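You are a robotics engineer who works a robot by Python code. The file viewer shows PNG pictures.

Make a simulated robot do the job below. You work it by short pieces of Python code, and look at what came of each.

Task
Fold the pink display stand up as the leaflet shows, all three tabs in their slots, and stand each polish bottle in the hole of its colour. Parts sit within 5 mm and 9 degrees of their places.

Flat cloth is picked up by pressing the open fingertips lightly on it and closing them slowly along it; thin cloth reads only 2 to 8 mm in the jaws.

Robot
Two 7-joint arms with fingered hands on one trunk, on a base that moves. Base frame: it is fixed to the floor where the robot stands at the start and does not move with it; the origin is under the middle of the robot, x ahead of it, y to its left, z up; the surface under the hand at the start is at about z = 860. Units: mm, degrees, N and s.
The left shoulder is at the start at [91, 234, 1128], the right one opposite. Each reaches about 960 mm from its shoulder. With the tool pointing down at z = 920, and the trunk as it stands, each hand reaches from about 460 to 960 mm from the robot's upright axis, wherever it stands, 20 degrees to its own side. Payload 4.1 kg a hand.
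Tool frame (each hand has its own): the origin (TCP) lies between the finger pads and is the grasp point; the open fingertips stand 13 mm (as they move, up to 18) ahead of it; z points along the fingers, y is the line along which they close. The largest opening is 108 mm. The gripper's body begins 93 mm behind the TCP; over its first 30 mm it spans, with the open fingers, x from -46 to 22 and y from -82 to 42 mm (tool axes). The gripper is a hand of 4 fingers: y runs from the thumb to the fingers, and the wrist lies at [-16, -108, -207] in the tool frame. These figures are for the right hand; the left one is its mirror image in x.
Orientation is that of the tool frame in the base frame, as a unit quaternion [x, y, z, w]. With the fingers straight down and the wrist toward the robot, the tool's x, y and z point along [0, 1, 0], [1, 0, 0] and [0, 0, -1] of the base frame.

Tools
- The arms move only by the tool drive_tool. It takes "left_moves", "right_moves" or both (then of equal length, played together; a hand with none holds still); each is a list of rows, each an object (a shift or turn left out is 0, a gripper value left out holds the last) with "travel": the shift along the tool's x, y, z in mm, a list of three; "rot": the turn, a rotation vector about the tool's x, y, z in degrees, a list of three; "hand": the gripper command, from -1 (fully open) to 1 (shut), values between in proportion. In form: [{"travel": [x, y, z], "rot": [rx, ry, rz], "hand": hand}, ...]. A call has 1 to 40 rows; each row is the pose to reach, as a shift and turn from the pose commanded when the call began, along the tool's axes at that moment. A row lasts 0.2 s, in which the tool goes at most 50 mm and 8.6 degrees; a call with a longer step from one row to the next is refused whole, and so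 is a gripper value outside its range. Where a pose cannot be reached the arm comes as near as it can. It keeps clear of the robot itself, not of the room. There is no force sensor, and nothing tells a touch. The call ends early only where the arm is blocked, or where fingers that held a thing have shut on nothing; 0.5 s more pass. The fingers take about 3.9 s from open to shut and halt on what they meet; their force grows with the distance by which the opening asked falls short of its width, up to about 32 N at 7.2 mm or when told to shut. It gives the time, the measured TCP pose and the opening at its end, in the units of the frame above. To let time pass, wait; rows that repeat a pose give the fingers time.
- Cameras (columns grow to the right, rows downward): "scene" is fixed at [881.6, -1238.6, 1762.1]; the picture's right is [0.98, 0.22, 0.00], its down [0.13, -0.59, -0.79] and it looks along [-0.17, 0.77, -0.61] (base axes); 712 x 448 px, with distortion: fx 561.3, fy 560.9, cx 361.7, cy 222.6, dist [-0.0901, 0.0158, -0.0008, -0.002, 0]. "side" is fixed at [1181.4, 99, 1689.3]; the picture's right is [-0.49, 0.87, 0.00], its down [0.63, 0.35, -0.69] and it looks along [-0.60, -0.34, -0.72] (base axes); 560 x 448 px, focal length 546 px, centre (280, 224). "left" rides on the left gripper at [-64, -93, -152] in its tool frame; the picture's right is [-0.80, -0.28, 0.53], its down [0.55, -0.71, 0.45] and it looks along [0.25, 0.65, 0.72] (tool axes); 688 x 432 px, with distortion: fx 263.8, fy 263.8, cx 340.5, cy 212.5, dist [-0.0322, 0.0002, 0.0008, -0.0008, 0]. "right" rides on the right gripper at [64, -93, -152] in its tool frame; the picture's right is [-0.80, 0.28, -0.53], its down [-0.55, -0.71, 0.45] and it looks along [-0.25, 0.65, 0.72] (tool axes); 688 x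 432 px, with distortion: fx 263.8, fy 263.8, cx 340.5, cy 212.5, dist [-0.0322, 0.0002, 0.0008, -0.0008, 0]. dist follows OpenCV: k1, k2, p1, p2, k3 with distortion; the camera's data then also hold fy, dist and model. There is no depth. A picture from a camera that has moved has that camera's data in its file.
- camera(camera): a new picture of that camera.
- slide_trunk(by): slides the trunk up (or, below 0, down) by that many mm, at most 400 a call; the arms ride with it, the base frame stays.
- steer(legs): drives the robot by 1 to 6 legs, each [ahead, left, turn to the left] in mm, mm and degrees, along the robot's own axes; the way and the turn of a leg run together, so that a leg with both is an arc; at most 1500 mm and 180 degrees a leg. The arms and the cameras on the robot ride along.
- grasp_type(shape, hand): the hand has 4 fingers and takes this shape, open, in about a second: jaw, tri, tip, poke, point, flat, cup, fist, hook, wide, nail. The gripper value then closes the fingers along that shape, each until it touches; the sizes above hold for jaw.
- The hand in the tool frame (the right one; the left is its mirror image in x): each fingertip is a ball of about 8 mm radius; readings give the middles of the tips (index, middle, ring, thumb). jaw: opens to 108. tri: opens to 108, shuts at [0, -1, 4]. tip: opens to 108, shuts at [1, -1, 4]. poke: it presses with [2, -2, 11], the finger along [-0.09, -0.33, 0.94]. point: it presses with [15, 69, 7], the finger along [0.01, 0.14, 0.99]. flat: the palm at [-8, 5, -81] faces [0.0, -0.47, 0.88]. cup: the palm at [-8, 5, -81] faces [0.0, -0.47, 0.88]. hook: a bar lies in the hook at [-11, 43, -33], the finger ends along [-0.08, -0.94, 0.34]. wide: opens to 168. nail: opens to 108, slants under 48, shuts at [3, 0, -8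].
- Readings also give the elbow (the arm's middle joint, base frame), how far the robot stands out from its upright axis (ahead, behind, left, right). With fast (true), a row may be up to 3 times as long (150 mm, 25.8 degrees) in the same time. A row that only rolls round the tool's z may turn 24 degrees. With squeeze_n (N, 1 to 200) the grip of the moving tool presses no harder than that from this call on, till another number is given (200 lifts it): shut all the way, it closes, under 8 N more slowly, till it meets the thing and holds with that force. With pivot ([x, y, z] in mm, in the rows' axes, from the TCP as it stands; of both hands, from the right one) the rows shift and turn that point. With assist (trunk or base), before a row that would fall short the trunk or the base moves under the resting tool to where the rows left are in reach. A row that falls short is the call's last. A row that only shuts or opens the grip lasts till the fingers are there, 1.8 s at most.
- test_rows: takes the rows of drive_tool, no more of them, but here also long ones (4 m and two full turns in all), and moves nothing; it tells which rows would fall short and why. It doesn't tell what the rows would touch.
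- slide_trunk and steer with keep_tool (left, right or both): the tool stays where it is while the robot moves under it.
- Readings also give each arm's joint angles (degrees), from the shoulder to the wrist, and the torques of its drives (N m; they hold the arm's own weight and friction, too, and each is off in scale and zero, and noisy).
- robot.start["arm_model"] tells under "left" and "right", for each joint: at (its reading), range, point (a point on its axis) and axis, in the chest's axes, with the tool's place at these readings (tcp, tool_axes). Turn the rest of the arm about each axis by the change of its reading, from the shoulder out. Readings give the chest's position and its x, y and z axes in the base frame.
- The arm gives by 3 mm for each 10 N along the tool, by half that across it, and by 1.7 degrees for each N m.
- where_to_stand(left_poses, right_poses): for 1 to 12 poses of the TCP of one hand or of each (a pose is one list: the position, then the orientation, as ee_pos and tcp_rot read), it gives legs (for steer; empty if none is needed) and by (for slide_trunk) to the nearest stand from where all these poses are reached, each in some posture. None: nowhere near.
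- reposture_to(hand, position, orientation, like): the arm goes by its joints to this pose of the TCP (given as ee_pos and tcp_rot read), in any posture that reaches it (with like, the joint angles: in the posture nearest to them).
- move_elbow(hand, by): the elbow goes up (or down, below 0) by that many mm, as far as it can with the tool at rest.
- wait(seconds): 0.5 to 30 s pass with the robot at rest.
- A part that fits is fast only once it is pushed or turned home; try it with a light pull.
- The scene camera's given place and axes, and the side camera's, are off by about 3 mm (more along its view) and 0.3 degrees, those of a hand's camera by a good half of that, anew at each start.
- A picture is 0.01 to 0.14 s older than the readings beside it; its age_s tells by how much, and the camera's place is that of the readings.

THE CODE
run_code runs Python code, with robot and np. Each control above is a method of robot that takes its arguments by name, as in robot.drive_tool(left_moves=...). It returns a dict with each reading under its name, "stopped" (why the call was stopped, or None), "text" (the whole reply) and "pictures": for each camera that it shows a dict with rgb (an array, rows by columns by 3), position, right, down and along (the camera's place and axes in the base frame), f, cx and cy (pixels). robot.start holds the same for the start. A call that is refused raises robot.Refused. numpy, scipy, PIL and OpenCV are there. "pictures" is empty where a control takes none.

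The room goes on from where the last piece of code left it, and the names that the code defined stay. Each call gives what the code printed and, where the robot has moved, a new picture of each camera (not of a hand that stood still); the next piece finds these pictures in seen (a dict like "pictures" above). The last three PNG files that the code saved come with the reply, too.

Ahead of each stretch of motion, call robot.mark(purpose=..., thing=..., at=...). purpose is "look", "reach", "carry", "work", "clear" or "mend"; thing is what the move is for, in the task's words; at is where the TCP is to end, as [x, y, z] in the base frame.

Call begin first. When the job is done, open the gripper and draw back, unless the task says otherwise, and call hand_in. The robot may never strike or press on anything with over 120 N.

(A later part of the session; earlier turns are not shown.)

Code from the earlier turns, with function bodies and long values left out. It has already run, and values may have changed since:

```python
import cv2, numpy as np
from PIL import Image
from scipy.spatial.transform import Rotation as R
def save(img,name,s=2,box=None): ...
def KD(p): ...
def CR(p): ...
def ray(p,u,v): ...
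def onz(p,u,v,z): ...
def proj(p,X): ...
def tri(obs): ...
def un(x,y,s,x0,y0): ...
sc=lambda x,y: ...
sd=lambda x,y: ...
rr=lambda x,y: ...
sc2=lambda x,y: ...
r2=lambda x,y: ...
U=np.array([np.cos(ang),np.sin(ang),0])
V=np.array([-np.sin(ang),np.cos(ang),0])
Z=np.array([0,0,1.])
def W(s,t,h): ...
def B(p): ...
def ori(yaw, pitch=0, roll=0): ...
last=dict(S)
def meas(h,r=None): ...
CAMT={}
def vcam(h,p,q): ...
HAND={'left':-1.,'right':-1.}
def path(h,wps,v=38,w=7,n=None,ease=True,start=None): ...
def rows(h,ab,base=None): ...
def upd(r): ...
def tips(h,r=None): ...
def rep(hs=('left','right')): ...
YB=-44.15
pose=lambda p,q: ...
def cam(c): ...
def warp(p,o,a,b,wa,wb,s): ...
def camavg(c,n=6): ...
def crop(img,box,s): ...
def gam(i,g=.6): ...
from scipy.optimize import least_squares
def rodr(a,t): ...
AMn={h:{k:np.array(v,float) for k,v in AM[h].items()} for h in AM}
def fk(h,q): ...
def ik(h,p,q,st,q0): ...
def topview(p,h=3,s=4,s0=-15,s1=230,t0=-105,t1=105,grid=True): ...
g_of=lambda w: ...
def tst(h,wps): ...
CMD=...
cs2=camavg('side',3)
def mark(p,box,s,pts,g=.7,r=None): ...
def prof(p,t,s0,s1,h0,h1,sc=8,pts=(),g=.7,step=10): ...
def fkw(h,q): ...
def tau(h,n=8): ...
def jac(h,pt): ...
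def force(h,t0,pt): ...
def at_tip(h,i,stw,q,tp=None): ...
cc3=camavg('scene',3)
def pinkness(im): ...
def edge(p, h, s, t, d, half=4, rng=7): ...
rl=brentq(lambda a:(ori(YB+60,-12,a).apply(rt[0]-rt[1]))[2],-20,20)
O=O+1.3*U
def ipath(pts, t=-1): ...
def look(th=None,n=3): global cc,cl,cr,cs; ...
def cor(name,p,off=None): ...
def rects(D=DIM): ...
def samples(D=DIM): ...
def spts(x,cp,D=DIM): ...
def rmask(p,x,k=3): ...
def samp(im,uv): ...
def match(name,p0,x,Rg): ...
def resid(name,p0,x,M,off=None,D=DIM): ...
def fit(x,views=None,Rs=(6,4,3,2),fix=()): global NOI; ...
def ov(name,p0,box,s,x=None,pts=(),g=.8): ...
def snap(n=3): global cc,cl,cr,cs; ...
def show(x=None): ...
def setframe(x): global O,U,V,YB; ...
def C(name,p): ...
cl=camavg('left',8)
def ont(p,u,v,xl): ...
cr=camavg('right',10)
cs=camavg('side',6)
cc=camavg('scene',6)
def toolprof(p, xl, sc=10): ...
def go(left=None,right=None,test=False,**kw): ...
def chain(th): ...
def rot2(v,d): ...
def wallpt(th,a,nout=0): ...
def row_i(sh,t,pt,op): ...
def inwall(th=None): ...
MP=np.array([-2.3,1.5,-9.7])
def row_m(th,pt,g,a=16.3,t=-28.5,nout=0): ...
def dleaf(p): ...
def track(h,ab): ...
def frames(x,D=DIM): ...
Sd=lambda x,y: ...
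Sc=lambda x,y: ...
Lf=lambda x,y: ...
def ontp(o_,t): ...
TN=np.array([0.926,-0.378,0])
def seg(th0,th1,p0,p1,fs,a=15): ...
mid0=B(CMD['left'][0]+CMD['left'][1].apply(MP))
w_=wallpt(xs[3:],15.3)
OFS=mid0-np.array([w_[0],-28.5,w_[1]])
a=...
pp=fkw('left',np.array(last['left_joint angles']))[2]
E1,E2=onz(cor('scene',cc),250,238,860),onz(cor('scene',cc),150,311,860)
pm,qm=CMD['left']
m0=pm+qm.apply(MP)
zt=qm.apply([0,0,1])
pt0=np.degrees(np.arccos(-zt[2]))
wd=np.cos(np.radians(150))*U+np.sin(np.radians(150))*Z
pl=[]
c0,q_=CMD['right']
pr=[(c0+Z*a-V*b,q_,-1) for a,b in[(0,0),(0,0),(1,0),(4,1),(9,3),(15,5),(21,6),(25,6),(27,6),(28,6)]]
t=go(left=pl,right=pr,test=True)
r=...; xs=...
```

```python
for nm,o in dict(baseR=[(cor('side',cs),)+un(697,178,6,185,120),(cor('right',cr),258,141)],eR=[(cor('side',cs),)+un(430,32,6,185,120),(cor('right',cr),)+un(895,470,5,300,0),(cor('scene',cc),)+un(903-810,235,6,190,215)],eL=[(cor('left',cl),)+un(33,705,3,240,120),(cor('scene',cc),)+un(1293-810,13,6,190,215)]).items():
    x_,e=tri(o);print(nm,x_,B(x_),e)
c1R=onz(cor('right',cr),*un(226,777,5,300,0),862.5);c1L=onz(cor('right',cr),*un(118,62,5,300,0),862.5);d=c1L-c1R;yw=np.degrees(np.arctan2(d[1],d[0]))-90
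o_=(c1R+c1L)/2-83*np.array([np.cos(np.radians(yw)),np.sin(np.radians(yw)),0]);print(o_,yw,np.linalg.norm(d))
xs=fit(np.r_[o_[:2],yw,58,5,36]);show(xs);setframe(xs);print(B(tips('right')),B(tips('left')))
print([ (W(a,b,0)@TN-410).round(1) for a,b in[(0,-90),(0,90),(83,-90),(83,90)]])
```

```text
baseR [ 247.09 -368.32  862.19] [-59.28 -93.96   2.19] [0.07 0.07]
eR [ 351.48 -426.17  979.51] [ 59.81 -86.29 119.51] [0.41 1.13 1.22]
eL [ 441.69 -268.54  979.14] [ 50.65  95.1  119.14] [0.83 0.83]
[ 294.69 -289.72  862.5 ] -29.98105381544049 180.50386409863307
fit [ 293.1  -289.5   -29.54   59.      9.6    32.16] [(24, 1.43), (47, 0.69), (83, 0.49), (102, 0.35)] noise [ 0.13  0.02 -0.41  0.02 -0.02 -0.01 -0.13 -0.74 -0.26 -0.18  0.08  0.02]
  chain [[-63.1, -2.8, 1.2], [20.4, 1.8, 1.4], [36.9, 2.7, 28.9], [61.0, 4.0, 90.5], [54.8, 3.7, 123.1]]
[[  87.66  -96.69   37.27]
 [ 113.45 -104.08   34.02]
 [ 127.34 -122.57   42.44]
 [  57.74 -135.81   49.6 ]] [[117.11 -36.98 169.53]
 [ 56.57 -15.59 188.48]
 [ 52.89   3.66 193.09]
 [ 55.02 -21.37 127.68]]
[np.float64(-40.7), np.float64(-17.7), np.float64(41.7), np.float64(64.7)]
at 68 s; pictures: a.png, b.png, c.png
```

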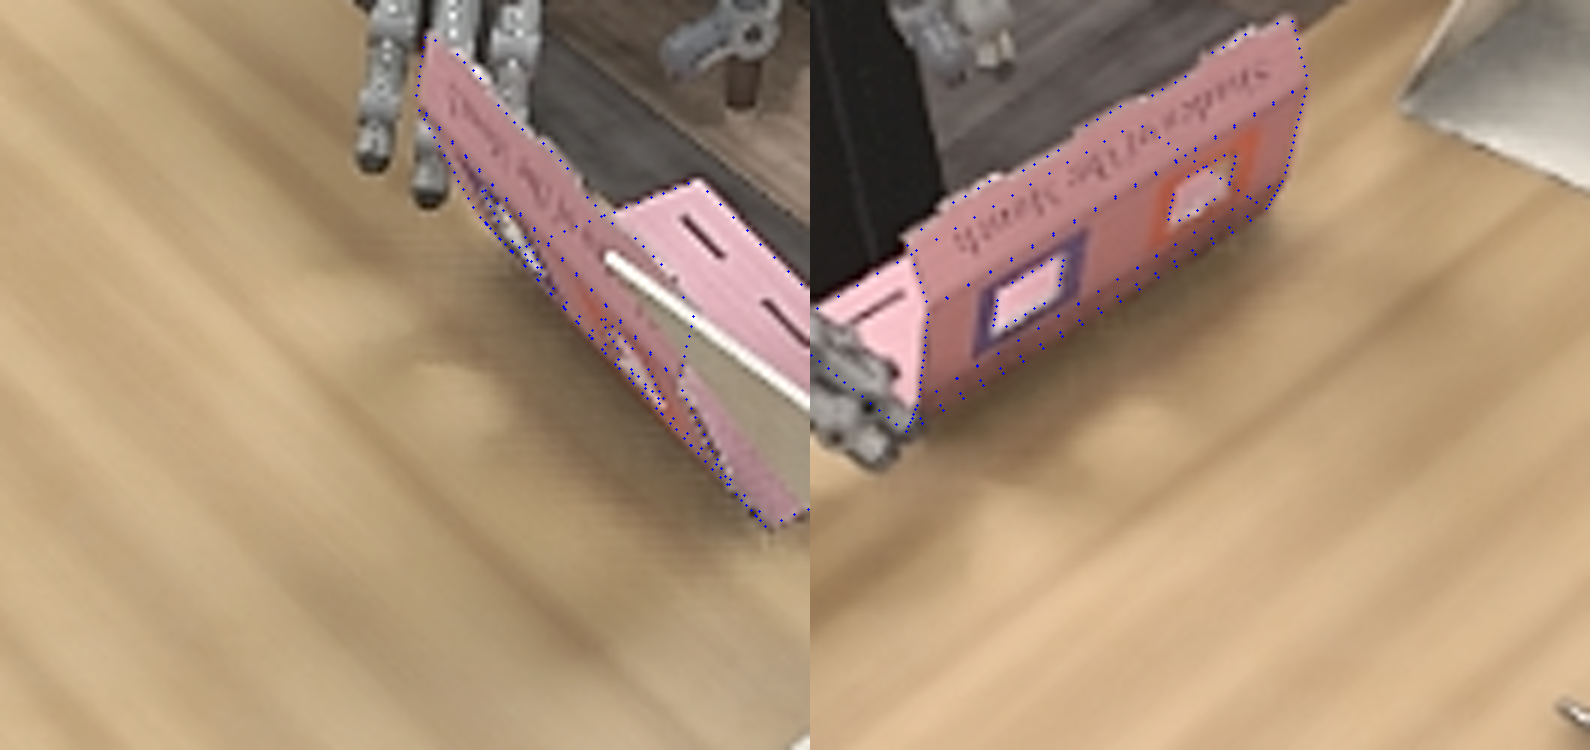

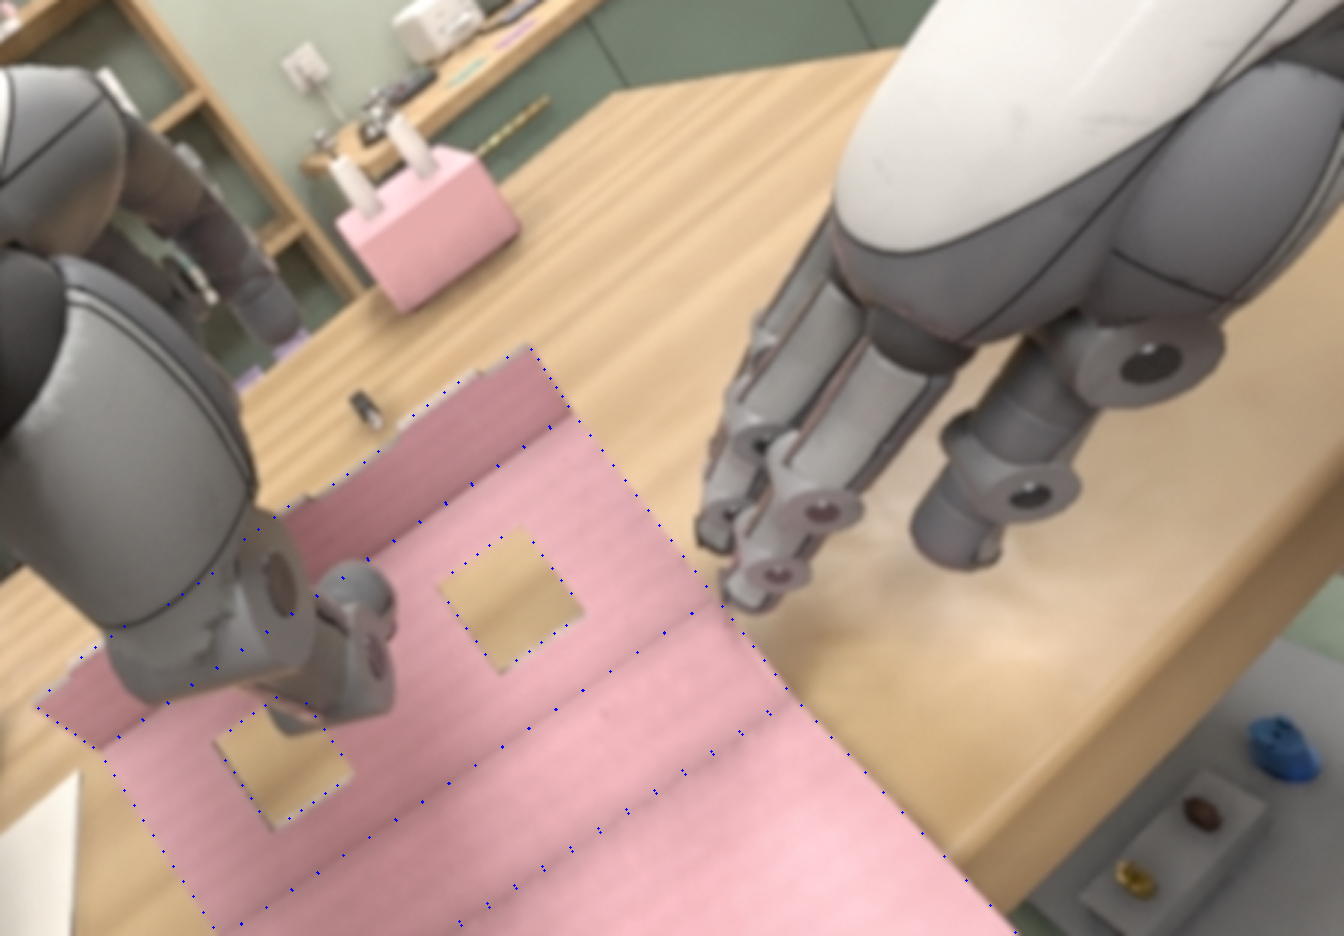

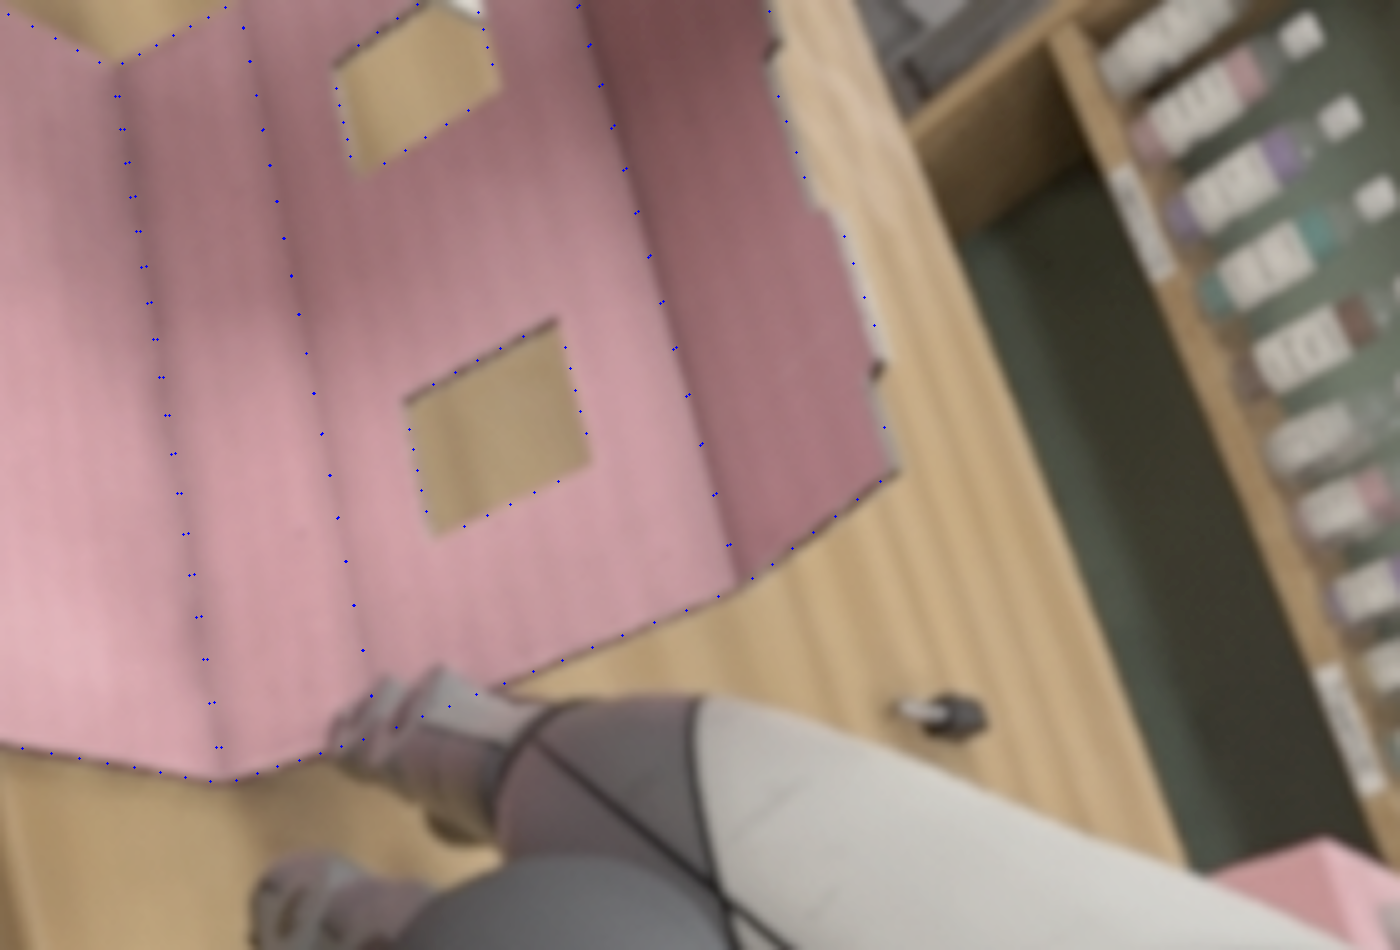

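```python
CMD={h:meas(h) for h in('left','right')}
def dtable(p):
    n=p@TN-408;h=p[2]-860;return h if n>0 else np.hypot(n,max(h,0))
def armpts(h,q):
    m=AMn[h];Cx=np.array(last['chest axes']).T;Rm=np.eye(3);ax=[]
    for i in range(7): ax.append(Cx@Rm@m['axis'][i]);Rm=Rm@rodr(m['axis'][i],np.radians(q[i]-m['at'][i]))
    pp=fkw(h,q)[2];o=[(pp[3]+ax[3]*k,55) for k in(-30,0,30)]+[(pp[4],48),(pp[5],50)]
    for sg in(-1,1):o+=[(pp[4]+(pp[5]+sg*70*ax[5]-pp[4])*u,36) for u in(.25,.5,.75,1)]
    return o+[(pp[2]+(pp[3]-pp[2])*u,45) for u in(.3,.6)]
def clear(h,q=None):
    o=armpts(h,np.array(last[h+'_joint angles']) if q is None else q);return round(min(dtable(p)-r_ for p,r_ in o)),round(min(dleaf(p)-r_ for p,r_ in o))
def track(h,ab):
    q=np.array(last[h+'_joint angles']);p0,R0_,_=fkw(h,q);pm,qm=meas(h);dp=pm-p0;lo,hi=AMn[h]['range'].T
    for p,o,g in ab:
        qp=q.copy();Rt=o.as_matrix()
        def f(x):
            a,b,_=fkw(h,x);return np.r_[a+dp-p,200*(b-Rt).ravel(),.02*(x-qp)]
        q=least_squares(f,np.clip(q,lo+.01,hi-.01),bounds=(lo,hi)).x;pp=fkw(h,q)[2]
        print(q.round(),pp[3].round(),'clear table,leaf',clear(h,q),'cam-leaf',round(dleaf(p+o.apply(CAMT[h][0]))))
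print(clear('left'),clear('left',np.array([47.4,7.2,-97.2,81.4,-70.4,-97.5,110.9])),clear('right'))
O2=np.array([380,-345,860.]);Y2=-40.;R2=R.from_euler('z',Y2,degrees=True);W2=lambda s,t,h:O2+R2.apply([s,t,h])
wl=[(W(105,-35,185),ori(-43,16),-1),(W2(150,-35,175),ori(Y2,0),-1)]
rtn=np.array(last['right_fingertips']);qR4=ori(YB+62,-12,rl)
fr=lambda s,t,h:W(s,t,h)-qR4.apply(rtn[1])
wr=[(fr(80,-103,32),ori(YB+57,-12,rl)),(fr(67,-84,22),qR4),(fr(67,-82,14),qR4)]
pl=path('left',wl,n=10);pr=path('right',wr,n=10,v=15)
track('left',pl[1::2]);track('right',pr[3::3]);t=go(left=pl,right=pr,test=True)
print([round(np.linalg.norm(a[0]+a[1].apply(CAMT['left'][0])-b[0]-b[1].apply(CAMT['right'][0]))) for a,b in zip(pl,pr)])
print([B(p+q.apply(rtn[:3])).round().tolist() for p,q,g in pr[::2]])
```

```text
(39, 60) (2, 44) (215, 429)
[  45.    3.  -74.  121.  -24. -110.   70.] [415. -14. 970.] clear table,leaf (43, 61) cam-leaf 356
[  47.    0.  -68.  122.  -16. -114.   66.] [410. -32. 979.] clear table,leaf (51, 64) cam-leaf 360
[  46.   -4.  -60.  119.  -11. -115.   59.] [391. -47. 977.] clear table,leaf (56, 72) cam-leaf 358
[  52.   -6.  -47.  104.    2. -111.   56.] [ 399.  -79. 1011.] clear table,leaf (82, 73) cam-leaf 336
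[  59.   -7.  -41.   87.   10. -104.   54.] [ 411. -104. 1051.] clear table,leaf (119, 77) cam-leaf 330
[  62.   91. -101.  143.   42.  -36.   23.] [-124. -611. 1291.] clear table,leaf (224, 438) cam-leaf 456
[  67.   89. -109.  144.   36.  -35.   25.] [-109. -615. 1293.] clear table,leaf (220, 427) cam-leaf 450
[  65.   88. -109.  143.   34.  -35.   26.] [-103. -617. 1283.] clear table,leaf (209, 420) cam-leaf 444
every row is in reach
[146, 154, 164, 171, 178, 184, 197, 233, 273, 292]
[[[83.0, -98.0, 38.0], [109.0, -106.0, 34.0], [123.0, -124.0, 43.0]], [[67.0, -103.0, 37.0], [93.0, -109.0, 33.0], [108.0, -127.0, 42.0]], [[57.0, -99.0, 35.0], [83.0, -104.0, 31.0], [99.0, -121.0, 40.0]], [[44.0, -84.0, 29.0], [70.0, -88.0, 25.0], [87.0, -104.0, 34.0]], [[40.0, -79.0, 20.0], [67.0, -82.0, 16.0], [84.0, -98.0, 25.0]]]
at 68 s; pictures: scene, side
```

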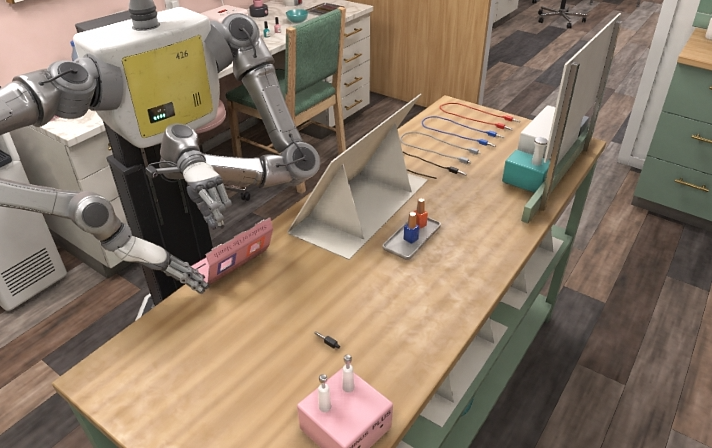

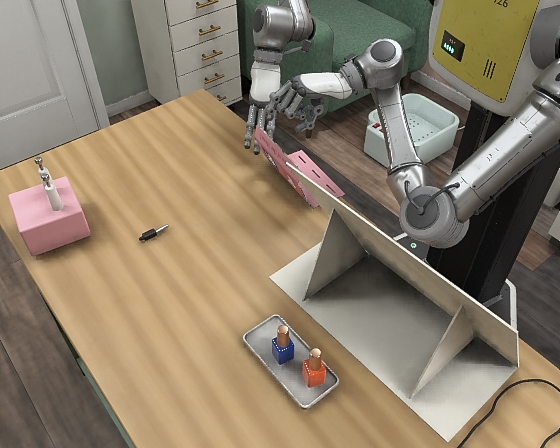

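```python
robot.mark(purpose='mend',thing='display stand, back onto the table',at=[float(x) for x in pr[-1][0]])
r=go(left=pl,right=pr);print(last['chest position'],clear('left'))
snap();xs=fit(xs);setframe(xs);print(B(tips('right')))
Image.fromarray(ov('right',cr,(300,0,580,220),4,xs)).save('c.png')
```

```text
Traceback (most recent call last):
  File "code57", line 3, in <module>
    r=go(left=pl,right=pr);print(last['chest position'],clear('left'))
  File "code34", line 8, in go
    r=robot.drive_tool(**a,**kw);upd(r)
Refused: row 8 steps farther than a row can; nothing moved
at 68 s; pictures: scene, side
```

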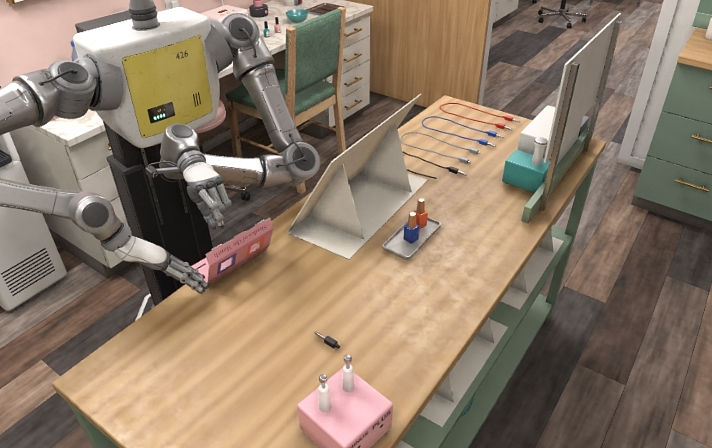

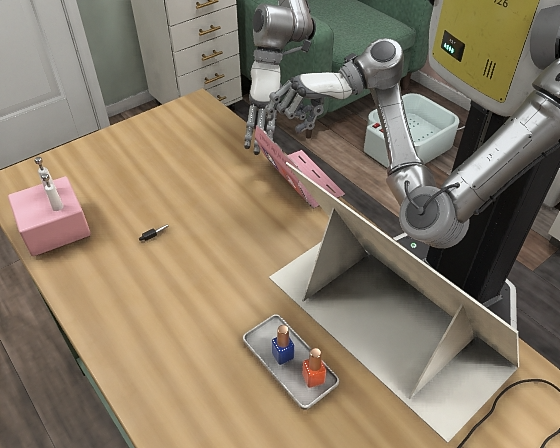

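```python
wl=[(W(105,-35,185),ori(-43,16),-.55),(W2(150,-35,175),ori(Y2,0),-1)]
pl=path('left',wl,n=12);pr=path('right',wr,n=12,v=15)
robot.mark(purpose='mend',thing='display stand, back onto the table',at=[float(x) for x in pr[-1][0]])
r=go(left=pl,right=pr);print(last['chest position'],clear('left'))
snap();xs=fit(xs);setframe(xs);print(B(tips('right')))
Image.fromarray(ov('right',cr,(300,0,580,220),4,xs)).save('c.png')
```

```text
clock 70.9 stopped None
left pos [ 472.2 -466.2 1036.1] B [242.94 -65.42 176.1 ] err [-1.18  1.66  1.1 ] rot err [ 0.26 -0.01 -0.41] open 101.9
  tipsB [[302.0, -76.5, 172.0], [240.9, -56.2, 227.5], [240.7, -37.8, 235.6], [184.9, -47.1, 174.1]]
  tipsT [[-0.6, 60.1, 3.8], [8.7, -3.8, -51.4], [26.8, -7.3, -59.5], [7.9, -60.3, 2.3]]
  q [68.8, 5.2, -55.3, 91.7, 28.5, -100.4, 70.9] tau [24.86, 2.8, 9.98, 3.28, -1.6, 0.5, -0.14] elbow [482.4, -79.9, 1107.1]
right pos [ 208.5 -447.3  875.3] B [   4.2 -179.    15.3] err [-0.05  1.36 -0.34] rot err [0.12 0.07 0.28] open 0.0
  tipsB [[40.9, -77.4, 17.2], [67.5, -81.0, 13.5], [84.2, -96.8, 22.2], [17.6, -120.0, 31.9]]
  tipsT [[13.0, 104.1, -25.9], [-11.7, 114.1, -21.4], [-34.6, 106.4, -26.1], [12.9, 53.5, -30.1]]
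  q [64.2, 88.0, -107.5, 143.5, 33.6, -35.3, 25.8] tau [11.96, 11.33, 5.45, 4.1, -0.78, 0.53, 0.18] elbow [-102.7, -617.4, 1280.6]
[20.8, 4.1, 1237.8] (168, 63)
fit [ 291.66 -288.27  -30.06   56.62   12.05   31.54] [(22, 1.41), (41, 0.64), (92, 0.62), (5, 0.17)] noise [ 0.22 -0.05 -0.1   0.   -0.04  0.03  0.02 -0.39  0.42 -0.1   0.08 -0.07]
  chain [[-1.9, 0.4, 1.2], [81.8, -0.4, 1.4], [99.4, -0.6, 28.2], [123.4, -0.8, 89.8], [117.5, -0.7, 122.5]]
[[  43.5   -77.36   17.24]
 [  70.05  -80.7    13.48]
 [  86.92  -96.38   22.17]
 [  20.52 -120.19   31.93]]
at 71 s; pictures: scene, right, left, side, c.png
```

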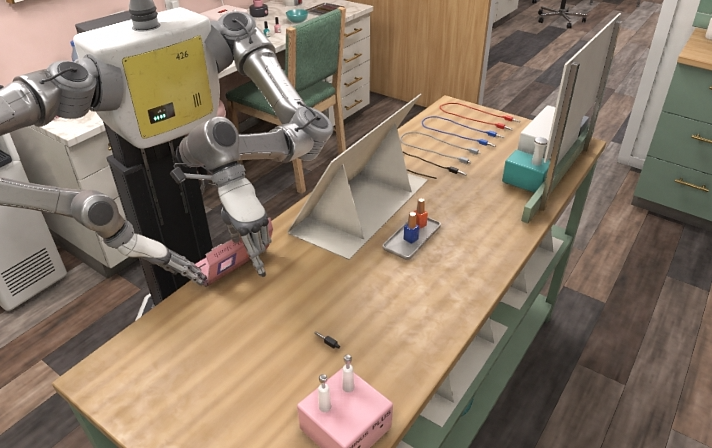

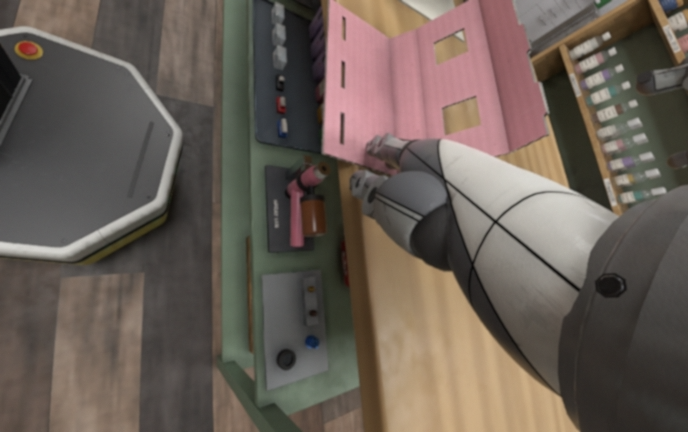

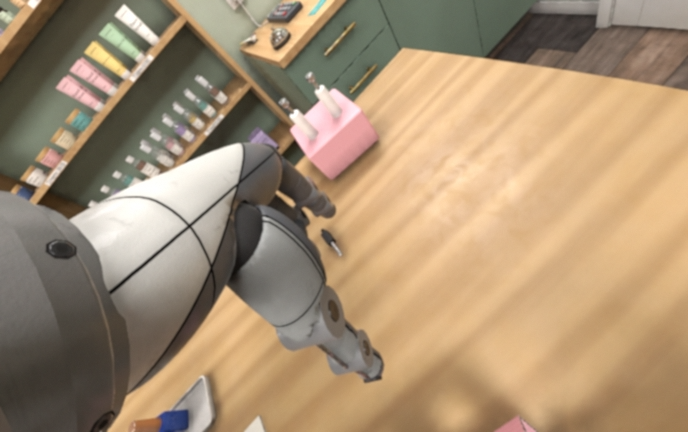

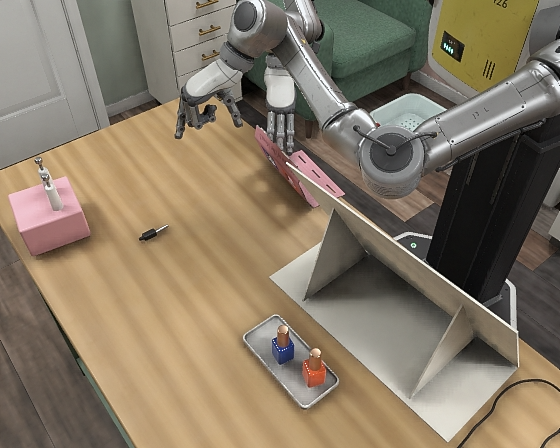

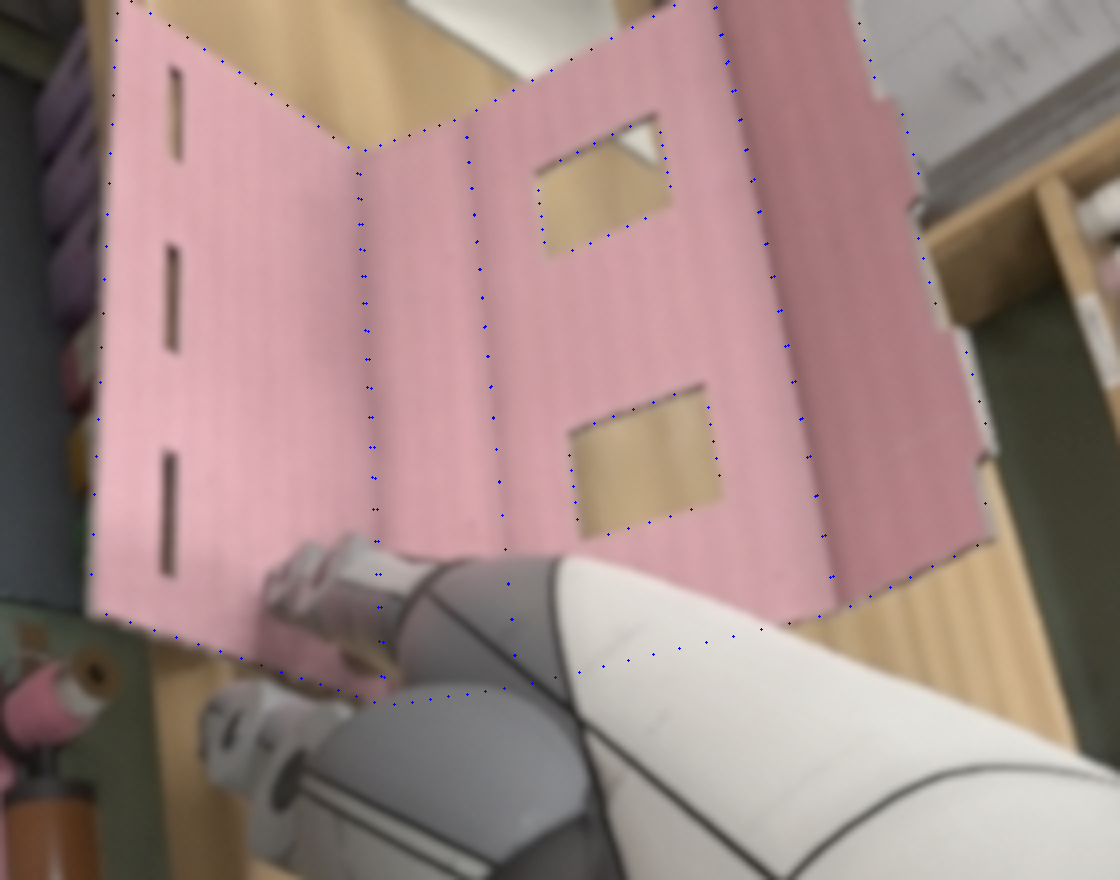

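```python
c0,q_=CMD['right'];fw=q_.apply([0,1,0]);fw[2]=0;fw/=np.linalg.norm(fw)
c1=c0-3.5*U-2*V
pr=[(c1-Z*1,q_,-1),(c1-Z*5,q_,-1),(c1-Z*10-fw*1,q_,-1),(c1-Z*12-fw*1.5,q_,-1)]
cb=pr[-1][0]
for f in[.04,.13,.27,.43,.59,.74,.87,.96,1]:
    Rz=R.from_euler('z',(Y2-YB)*f,degrees=True);pr.append((O+(O2-O)*f+Rz.apply(cb-O),Rz*q_,-1))
ce,qe,_=pr[-1];fw=Rz.apply(fw)
pr+=[(ce-Z*4-fw*.8,qe,-1),(ce-Z*7-fw*1.4,qe,-1)]
t=go(right=pr,test=True)
if t['text'].startswith('every'):
    robot.mark(purpose='mend',thing='display stand, back onto the table',at=[float(x) for x in pr[-1][0]])
    r=go(right=pr)
    snap();xs=fit(np.r_[O2[:2],Y2,58,11,32],Rs=(9,6,4,3,2));show(xs);setframe(xs);print(B(tips('right')),B(tips('left')))
```

```text
every row is in reach
clock 74.3 stopped None
right pos [ 263.9 -487.6  862.6] B [  75.82 -186.43    2.6 ] err [0.05 1.37 5.96] rot err [-2.72 -0.4  -0.32] open 103.7
  tipsB [[127.0, -91.4, 10.8], [155.6, -98.2, 8.4], [166.7, -117.2, 14.9], [97.1, -130.7, 21.9]]
  tipsT [[12.8, 104.0, -27.1], [-13.9, 115.9, -23.5], [-34.6, 106.4, -26.1], [12.9, 53.5, -30.1]]
  q [62.5, 82.9, -102.0, 133.4, 35.6, -32.9, 32.7] tau [9.46, 10.06, 3.44, -0.24, 0.06, -1.13, 0.33] elbow [-75.9, -622.3, 1260.2]
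fit [ 362.39 -342.94  -30.56   56.12   12.38   31.6 ] [(48, 0.85), (101, 0.53), (106, 0.51), (76, 0.58)] noise [ 0.64  0.24 -0.35  0.07 -0.14  0.06  0.25 -0.52  0.34 -0.02 -0.02  0.01]
  chain [[88.6, -11.9, 1.2], [172.3, -12.6, 1.4], [190.1, -12.8, 28.0], [214.3, -13.0, 89.6], [208.5, -12.9, 122.3]]
[[  39.11  -79.19   10.8 ]
 [  67.73  -85.73    8.43]
 [  78.99 -104.61   14.91]
 [   9.54 -118.71   21.93]] [[215.87 -60.21 171.35]
 [154.32 -40.8  226.59]
 [153.74 -22.36 234.66]
 [ 98.34 -32.71 172.94]]
at 74 s; pictures: scene, right, side, a.png, b.png, c.png
```

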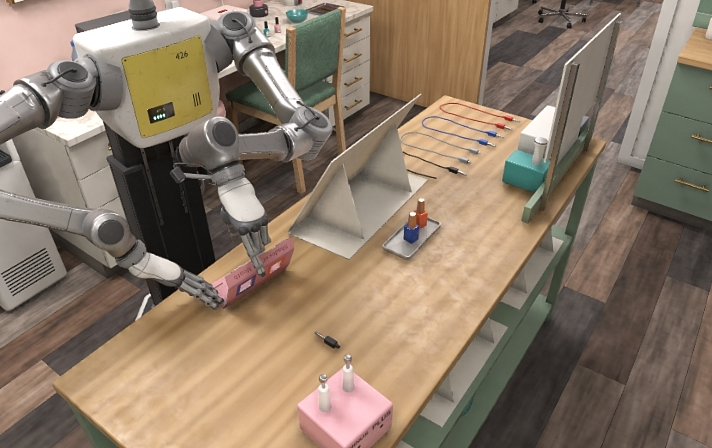

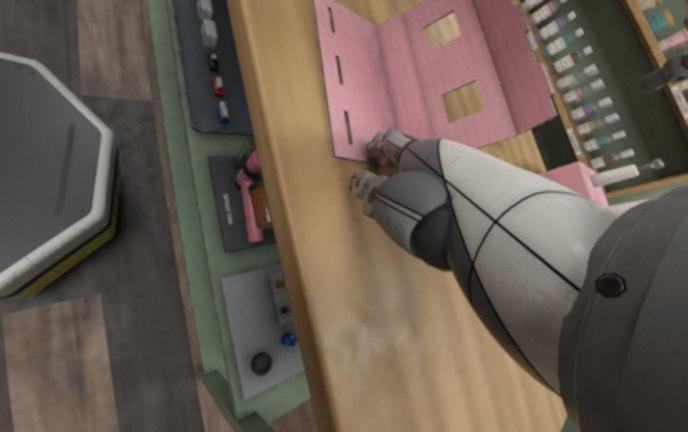

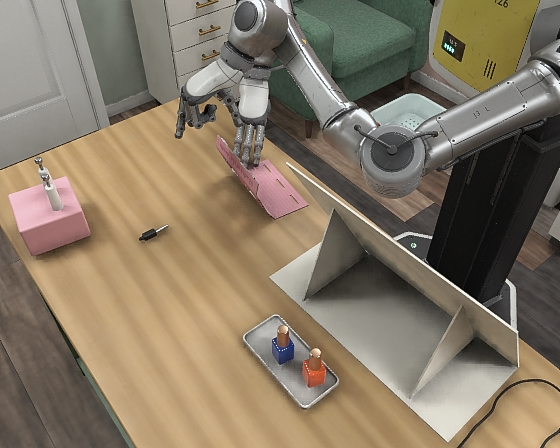

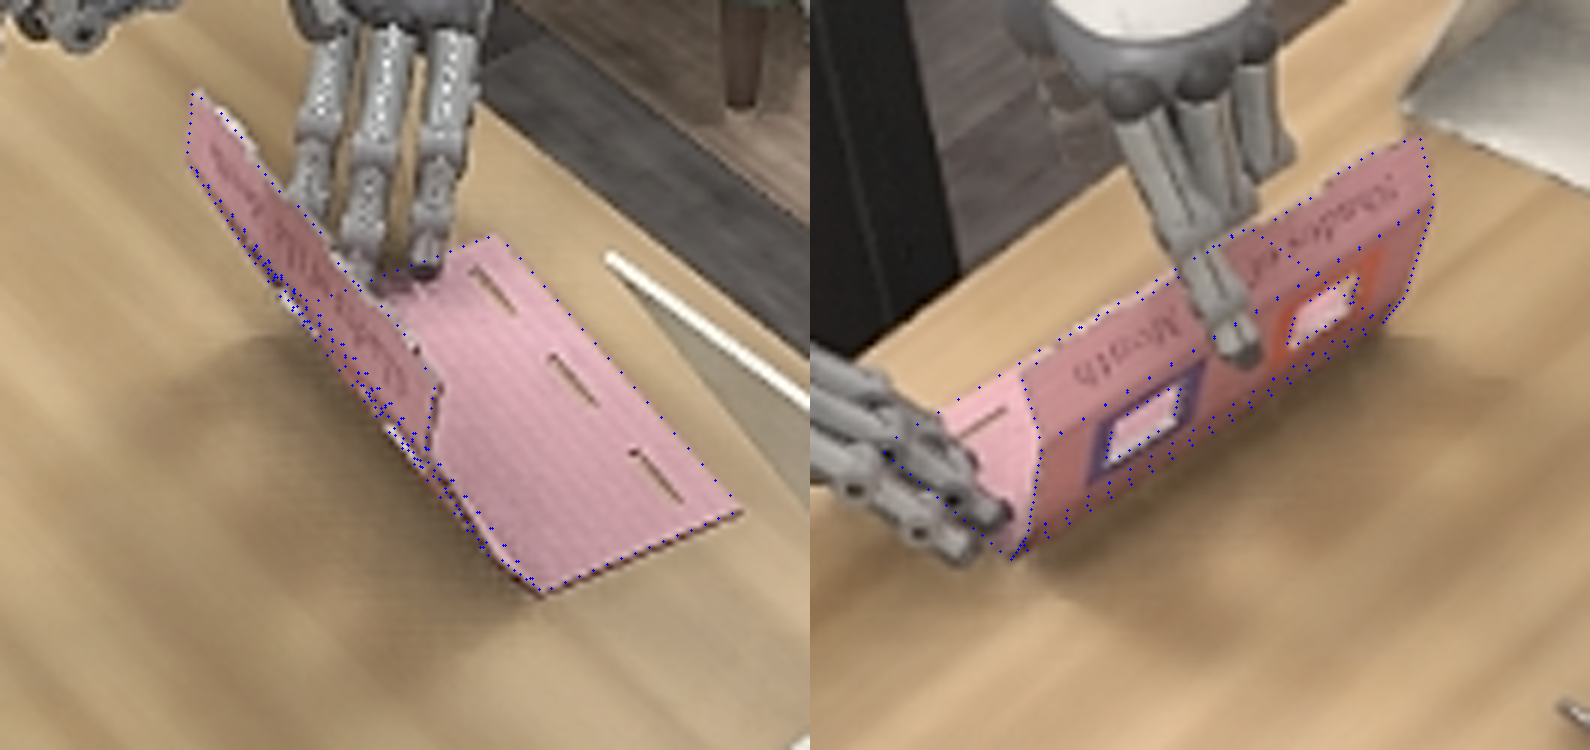

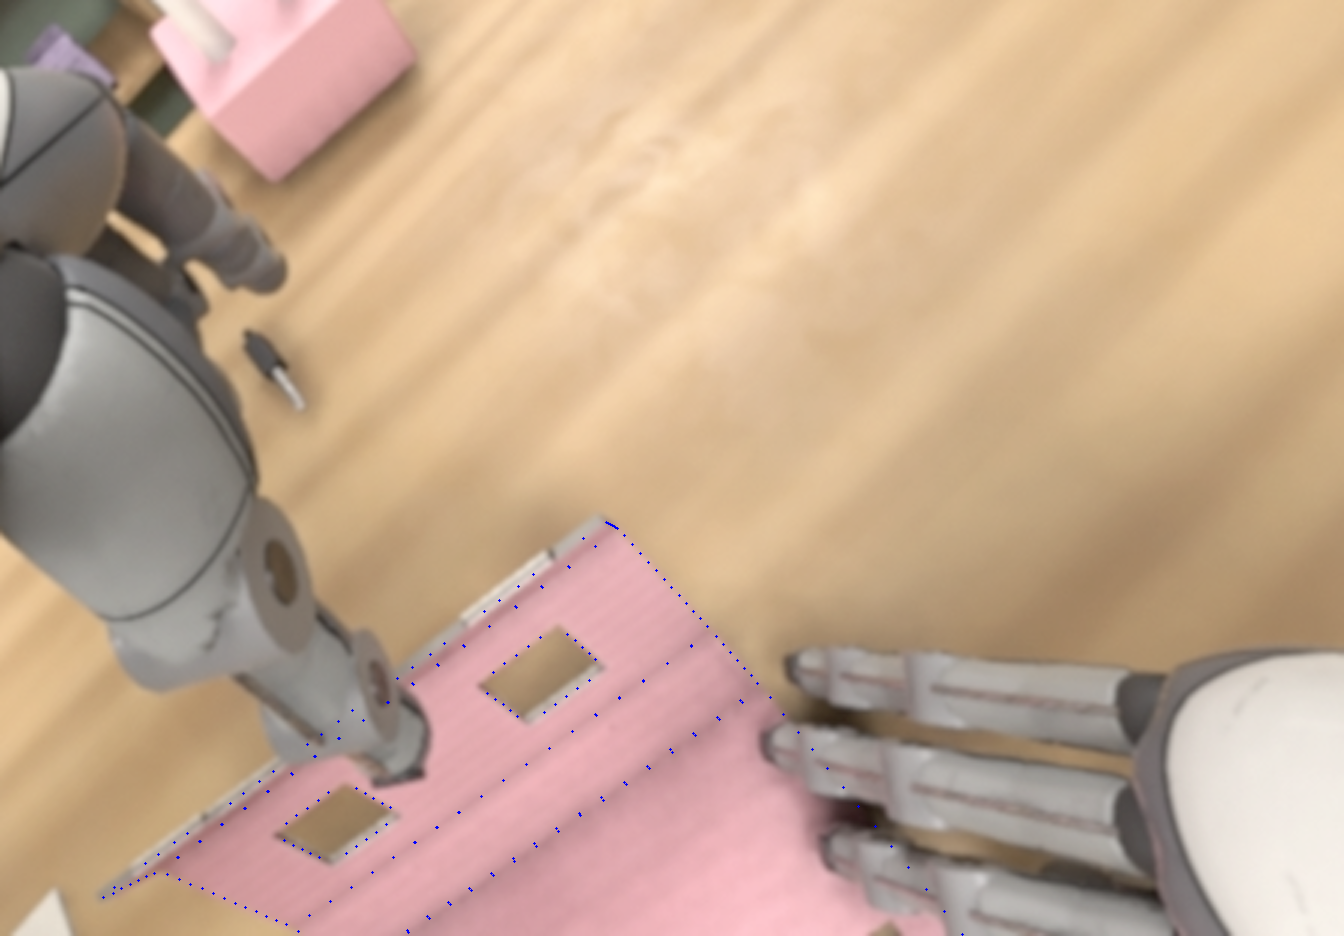

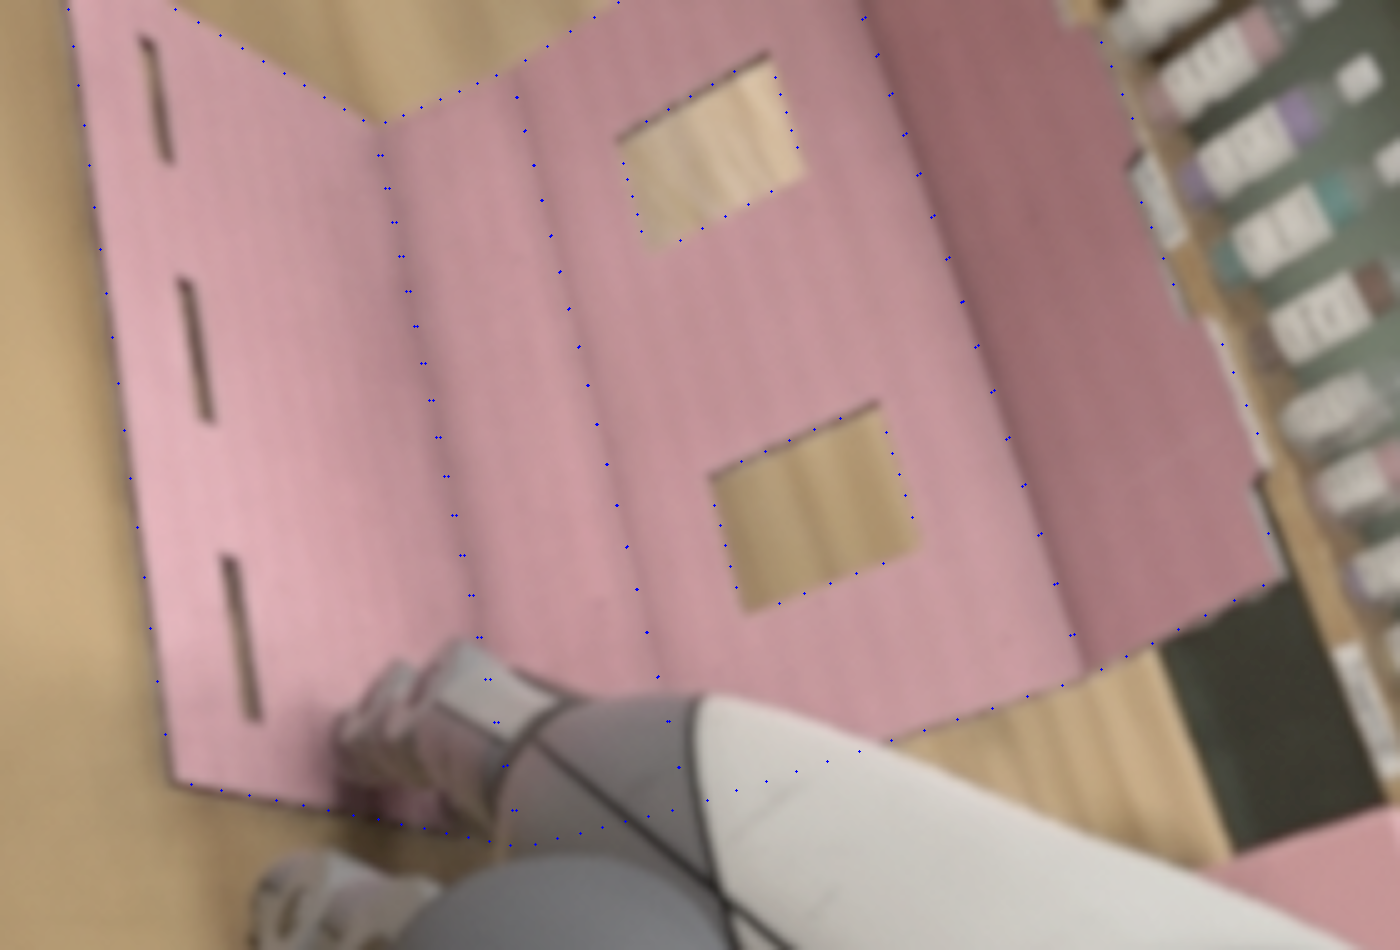

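```python
import inspect
snap()
```

```text
at 74 s; pictures: none, as the robot has not moved
```

```python
xs=fit(xs);show(xs);rep()
print(xs, CMD, HAND)
print(robot.start['text'])
```

```text
fit [ 362.37 -342.96  -30.58   56.2    12.27   31.12] [(51, 0.81), (104, 0.58), (106, 0.5), (77, 0.52)] noise [ 0.77  0.24 -0.34  0.08 -0.12  0.07  0.25 -0.51  0.26 -0.01 -0.02  0.01]
  chain [[-0.0, -0.0, 1.2], [83.6, -0.1, 1.4], [101.5, -0.1, 28.0], [125.7, -0.1, 89.6], [120.2, -0.1, 122.3]]
clock 74.3 stopped None
left pos [ 471.8 -465.7 1035.2] B [156.63 -50.07 175.2 ] err [-1.81  1.87  0.2 ] rot err [ 0.05 -0.1  -0.31] open 101.9
  tipsB [[215.9, -60.2, 171.3], [154.3, -40.8, 226.6], [153.7, -22.4, 234.7], [98.3, -32.7, 172.9]]
  tipsT [[-0.6, 60.1, 3.8], [8.7, -3.8, -51.4], [26.8, -7.3, -59.5], [7.9, -60.3, 2.3]]
  q [68.8, 5.1, -55.4, 91.4, 28.3, -100.0, 70.9] tau [24.65, 2.86, 9.65, 3.12, -1.57, 0.5, -0.3] elbow [482.6, -82.4, 1108.8]
right pos [ 263.9 -487.6  862.6] B [ -11.25 -174.64    2.6 ] err [0.04 1.37 5.96] rot err [-2.72 -0.4  -0.32] open 103.7
  tipsB [[39.1, -79.2, 10.8], [67.7, -85.7, 8.4], [79.0, -104.6, 14.9], [9.5, -118.7, 21.9]]
  tipsT [[12.8, 104.0, -27.1], [-13.9, 115.9, -23.5], [-34.6, 106.4, -26.1], [12.9, 53.5, -30.1]]
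  q [62.5, 82.9, -102.0, 133.4, 35.6, -32.9, 32.7] tau [9.46, 10.06, 3.44, -0.24, 0.06, -1.13, 0.33] elbow [-75.9, -622.3, 1260.2]
[ 362.37 -342.96  -30.58   56.2    12.27   31.12] {'left': (array([ 472.41, -468.23, 1035.  ]), Rotation.from_matrix(array([[ 0.64,  0.77,  0.  ],
                            [ 0.77, -0.64, -0.  ],
                            [-0.  ,  0.  , -1.  ]]))), 'right': (array([ 263.17, -488.76,  856.64]), Rotation.from_matrix(array([[-0.4 ,  0.9 , -0.15],
                            [ 0.91,  0.37, -0.18],
                            [-0.11, -0.21, -0.97]])))} {'left': -1.0, 'right': -1}
clock: 0.0
left_ee_pos: [688.6, 52.7, 1093.3]
left_tcp_rot: [0.707, 0.707, -0.001, -0.002]
left_opening: 107.6
left_shape: jaw
left_fingertips: [[-9.4, 61.3, 3.4], [10.5, 60.9, 3.6], [28.2, 61.2, 0.0], [7.5, -61.5, 2.1]]
left_joint angles: [78.9, 32.8, -41.8, 102.8, 51.3, -109.1, 66.7]
left_joint torques: [27.86, 6.91, 10.02, -0.73, -1.42, 0.38, 0.03]
left_elbow: [464.9, 326.8, 1104.9]
right_ee_pos: [521.1, -429.6, 1130.5]
right_tcp_rot: [0.707, 0.707, 0.0, -0.001]
right_opening: 107.9
right_shape: jaw
right_fingertips: [[9.1, 61.0, 4.3], [-9.9, 62.4, 4.3], [-27.4, 61.6, -0.2], [-7.1, -61.0, 1.5]]
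right_joint angles: [11.4, 126.2, 2.2, 123.9, 104.0, -51.4, 41.5]
right_joint torques: [8.85, 16.71, 7.74, -5.67, -1.24, 0.67, 0.22]
right_elbow: [82.0, -545.2, 1343.6]
trunk travel left (down, up): [-618.0, 322.0]
robot x, y, heading: [2.6, -2.5, -0.2]
stands out: [770.0, 289.0, 399.0, 633.0]
chest position: [4.7, -0.7, 1110.3]
chest axes: [[1.0, 0.0, -0.0036], [0.0, 1.0, 0.0014], [0.0036, -0.0014, 1.0]]
at 74 s; pictures: a.png, b.png, c.png
```

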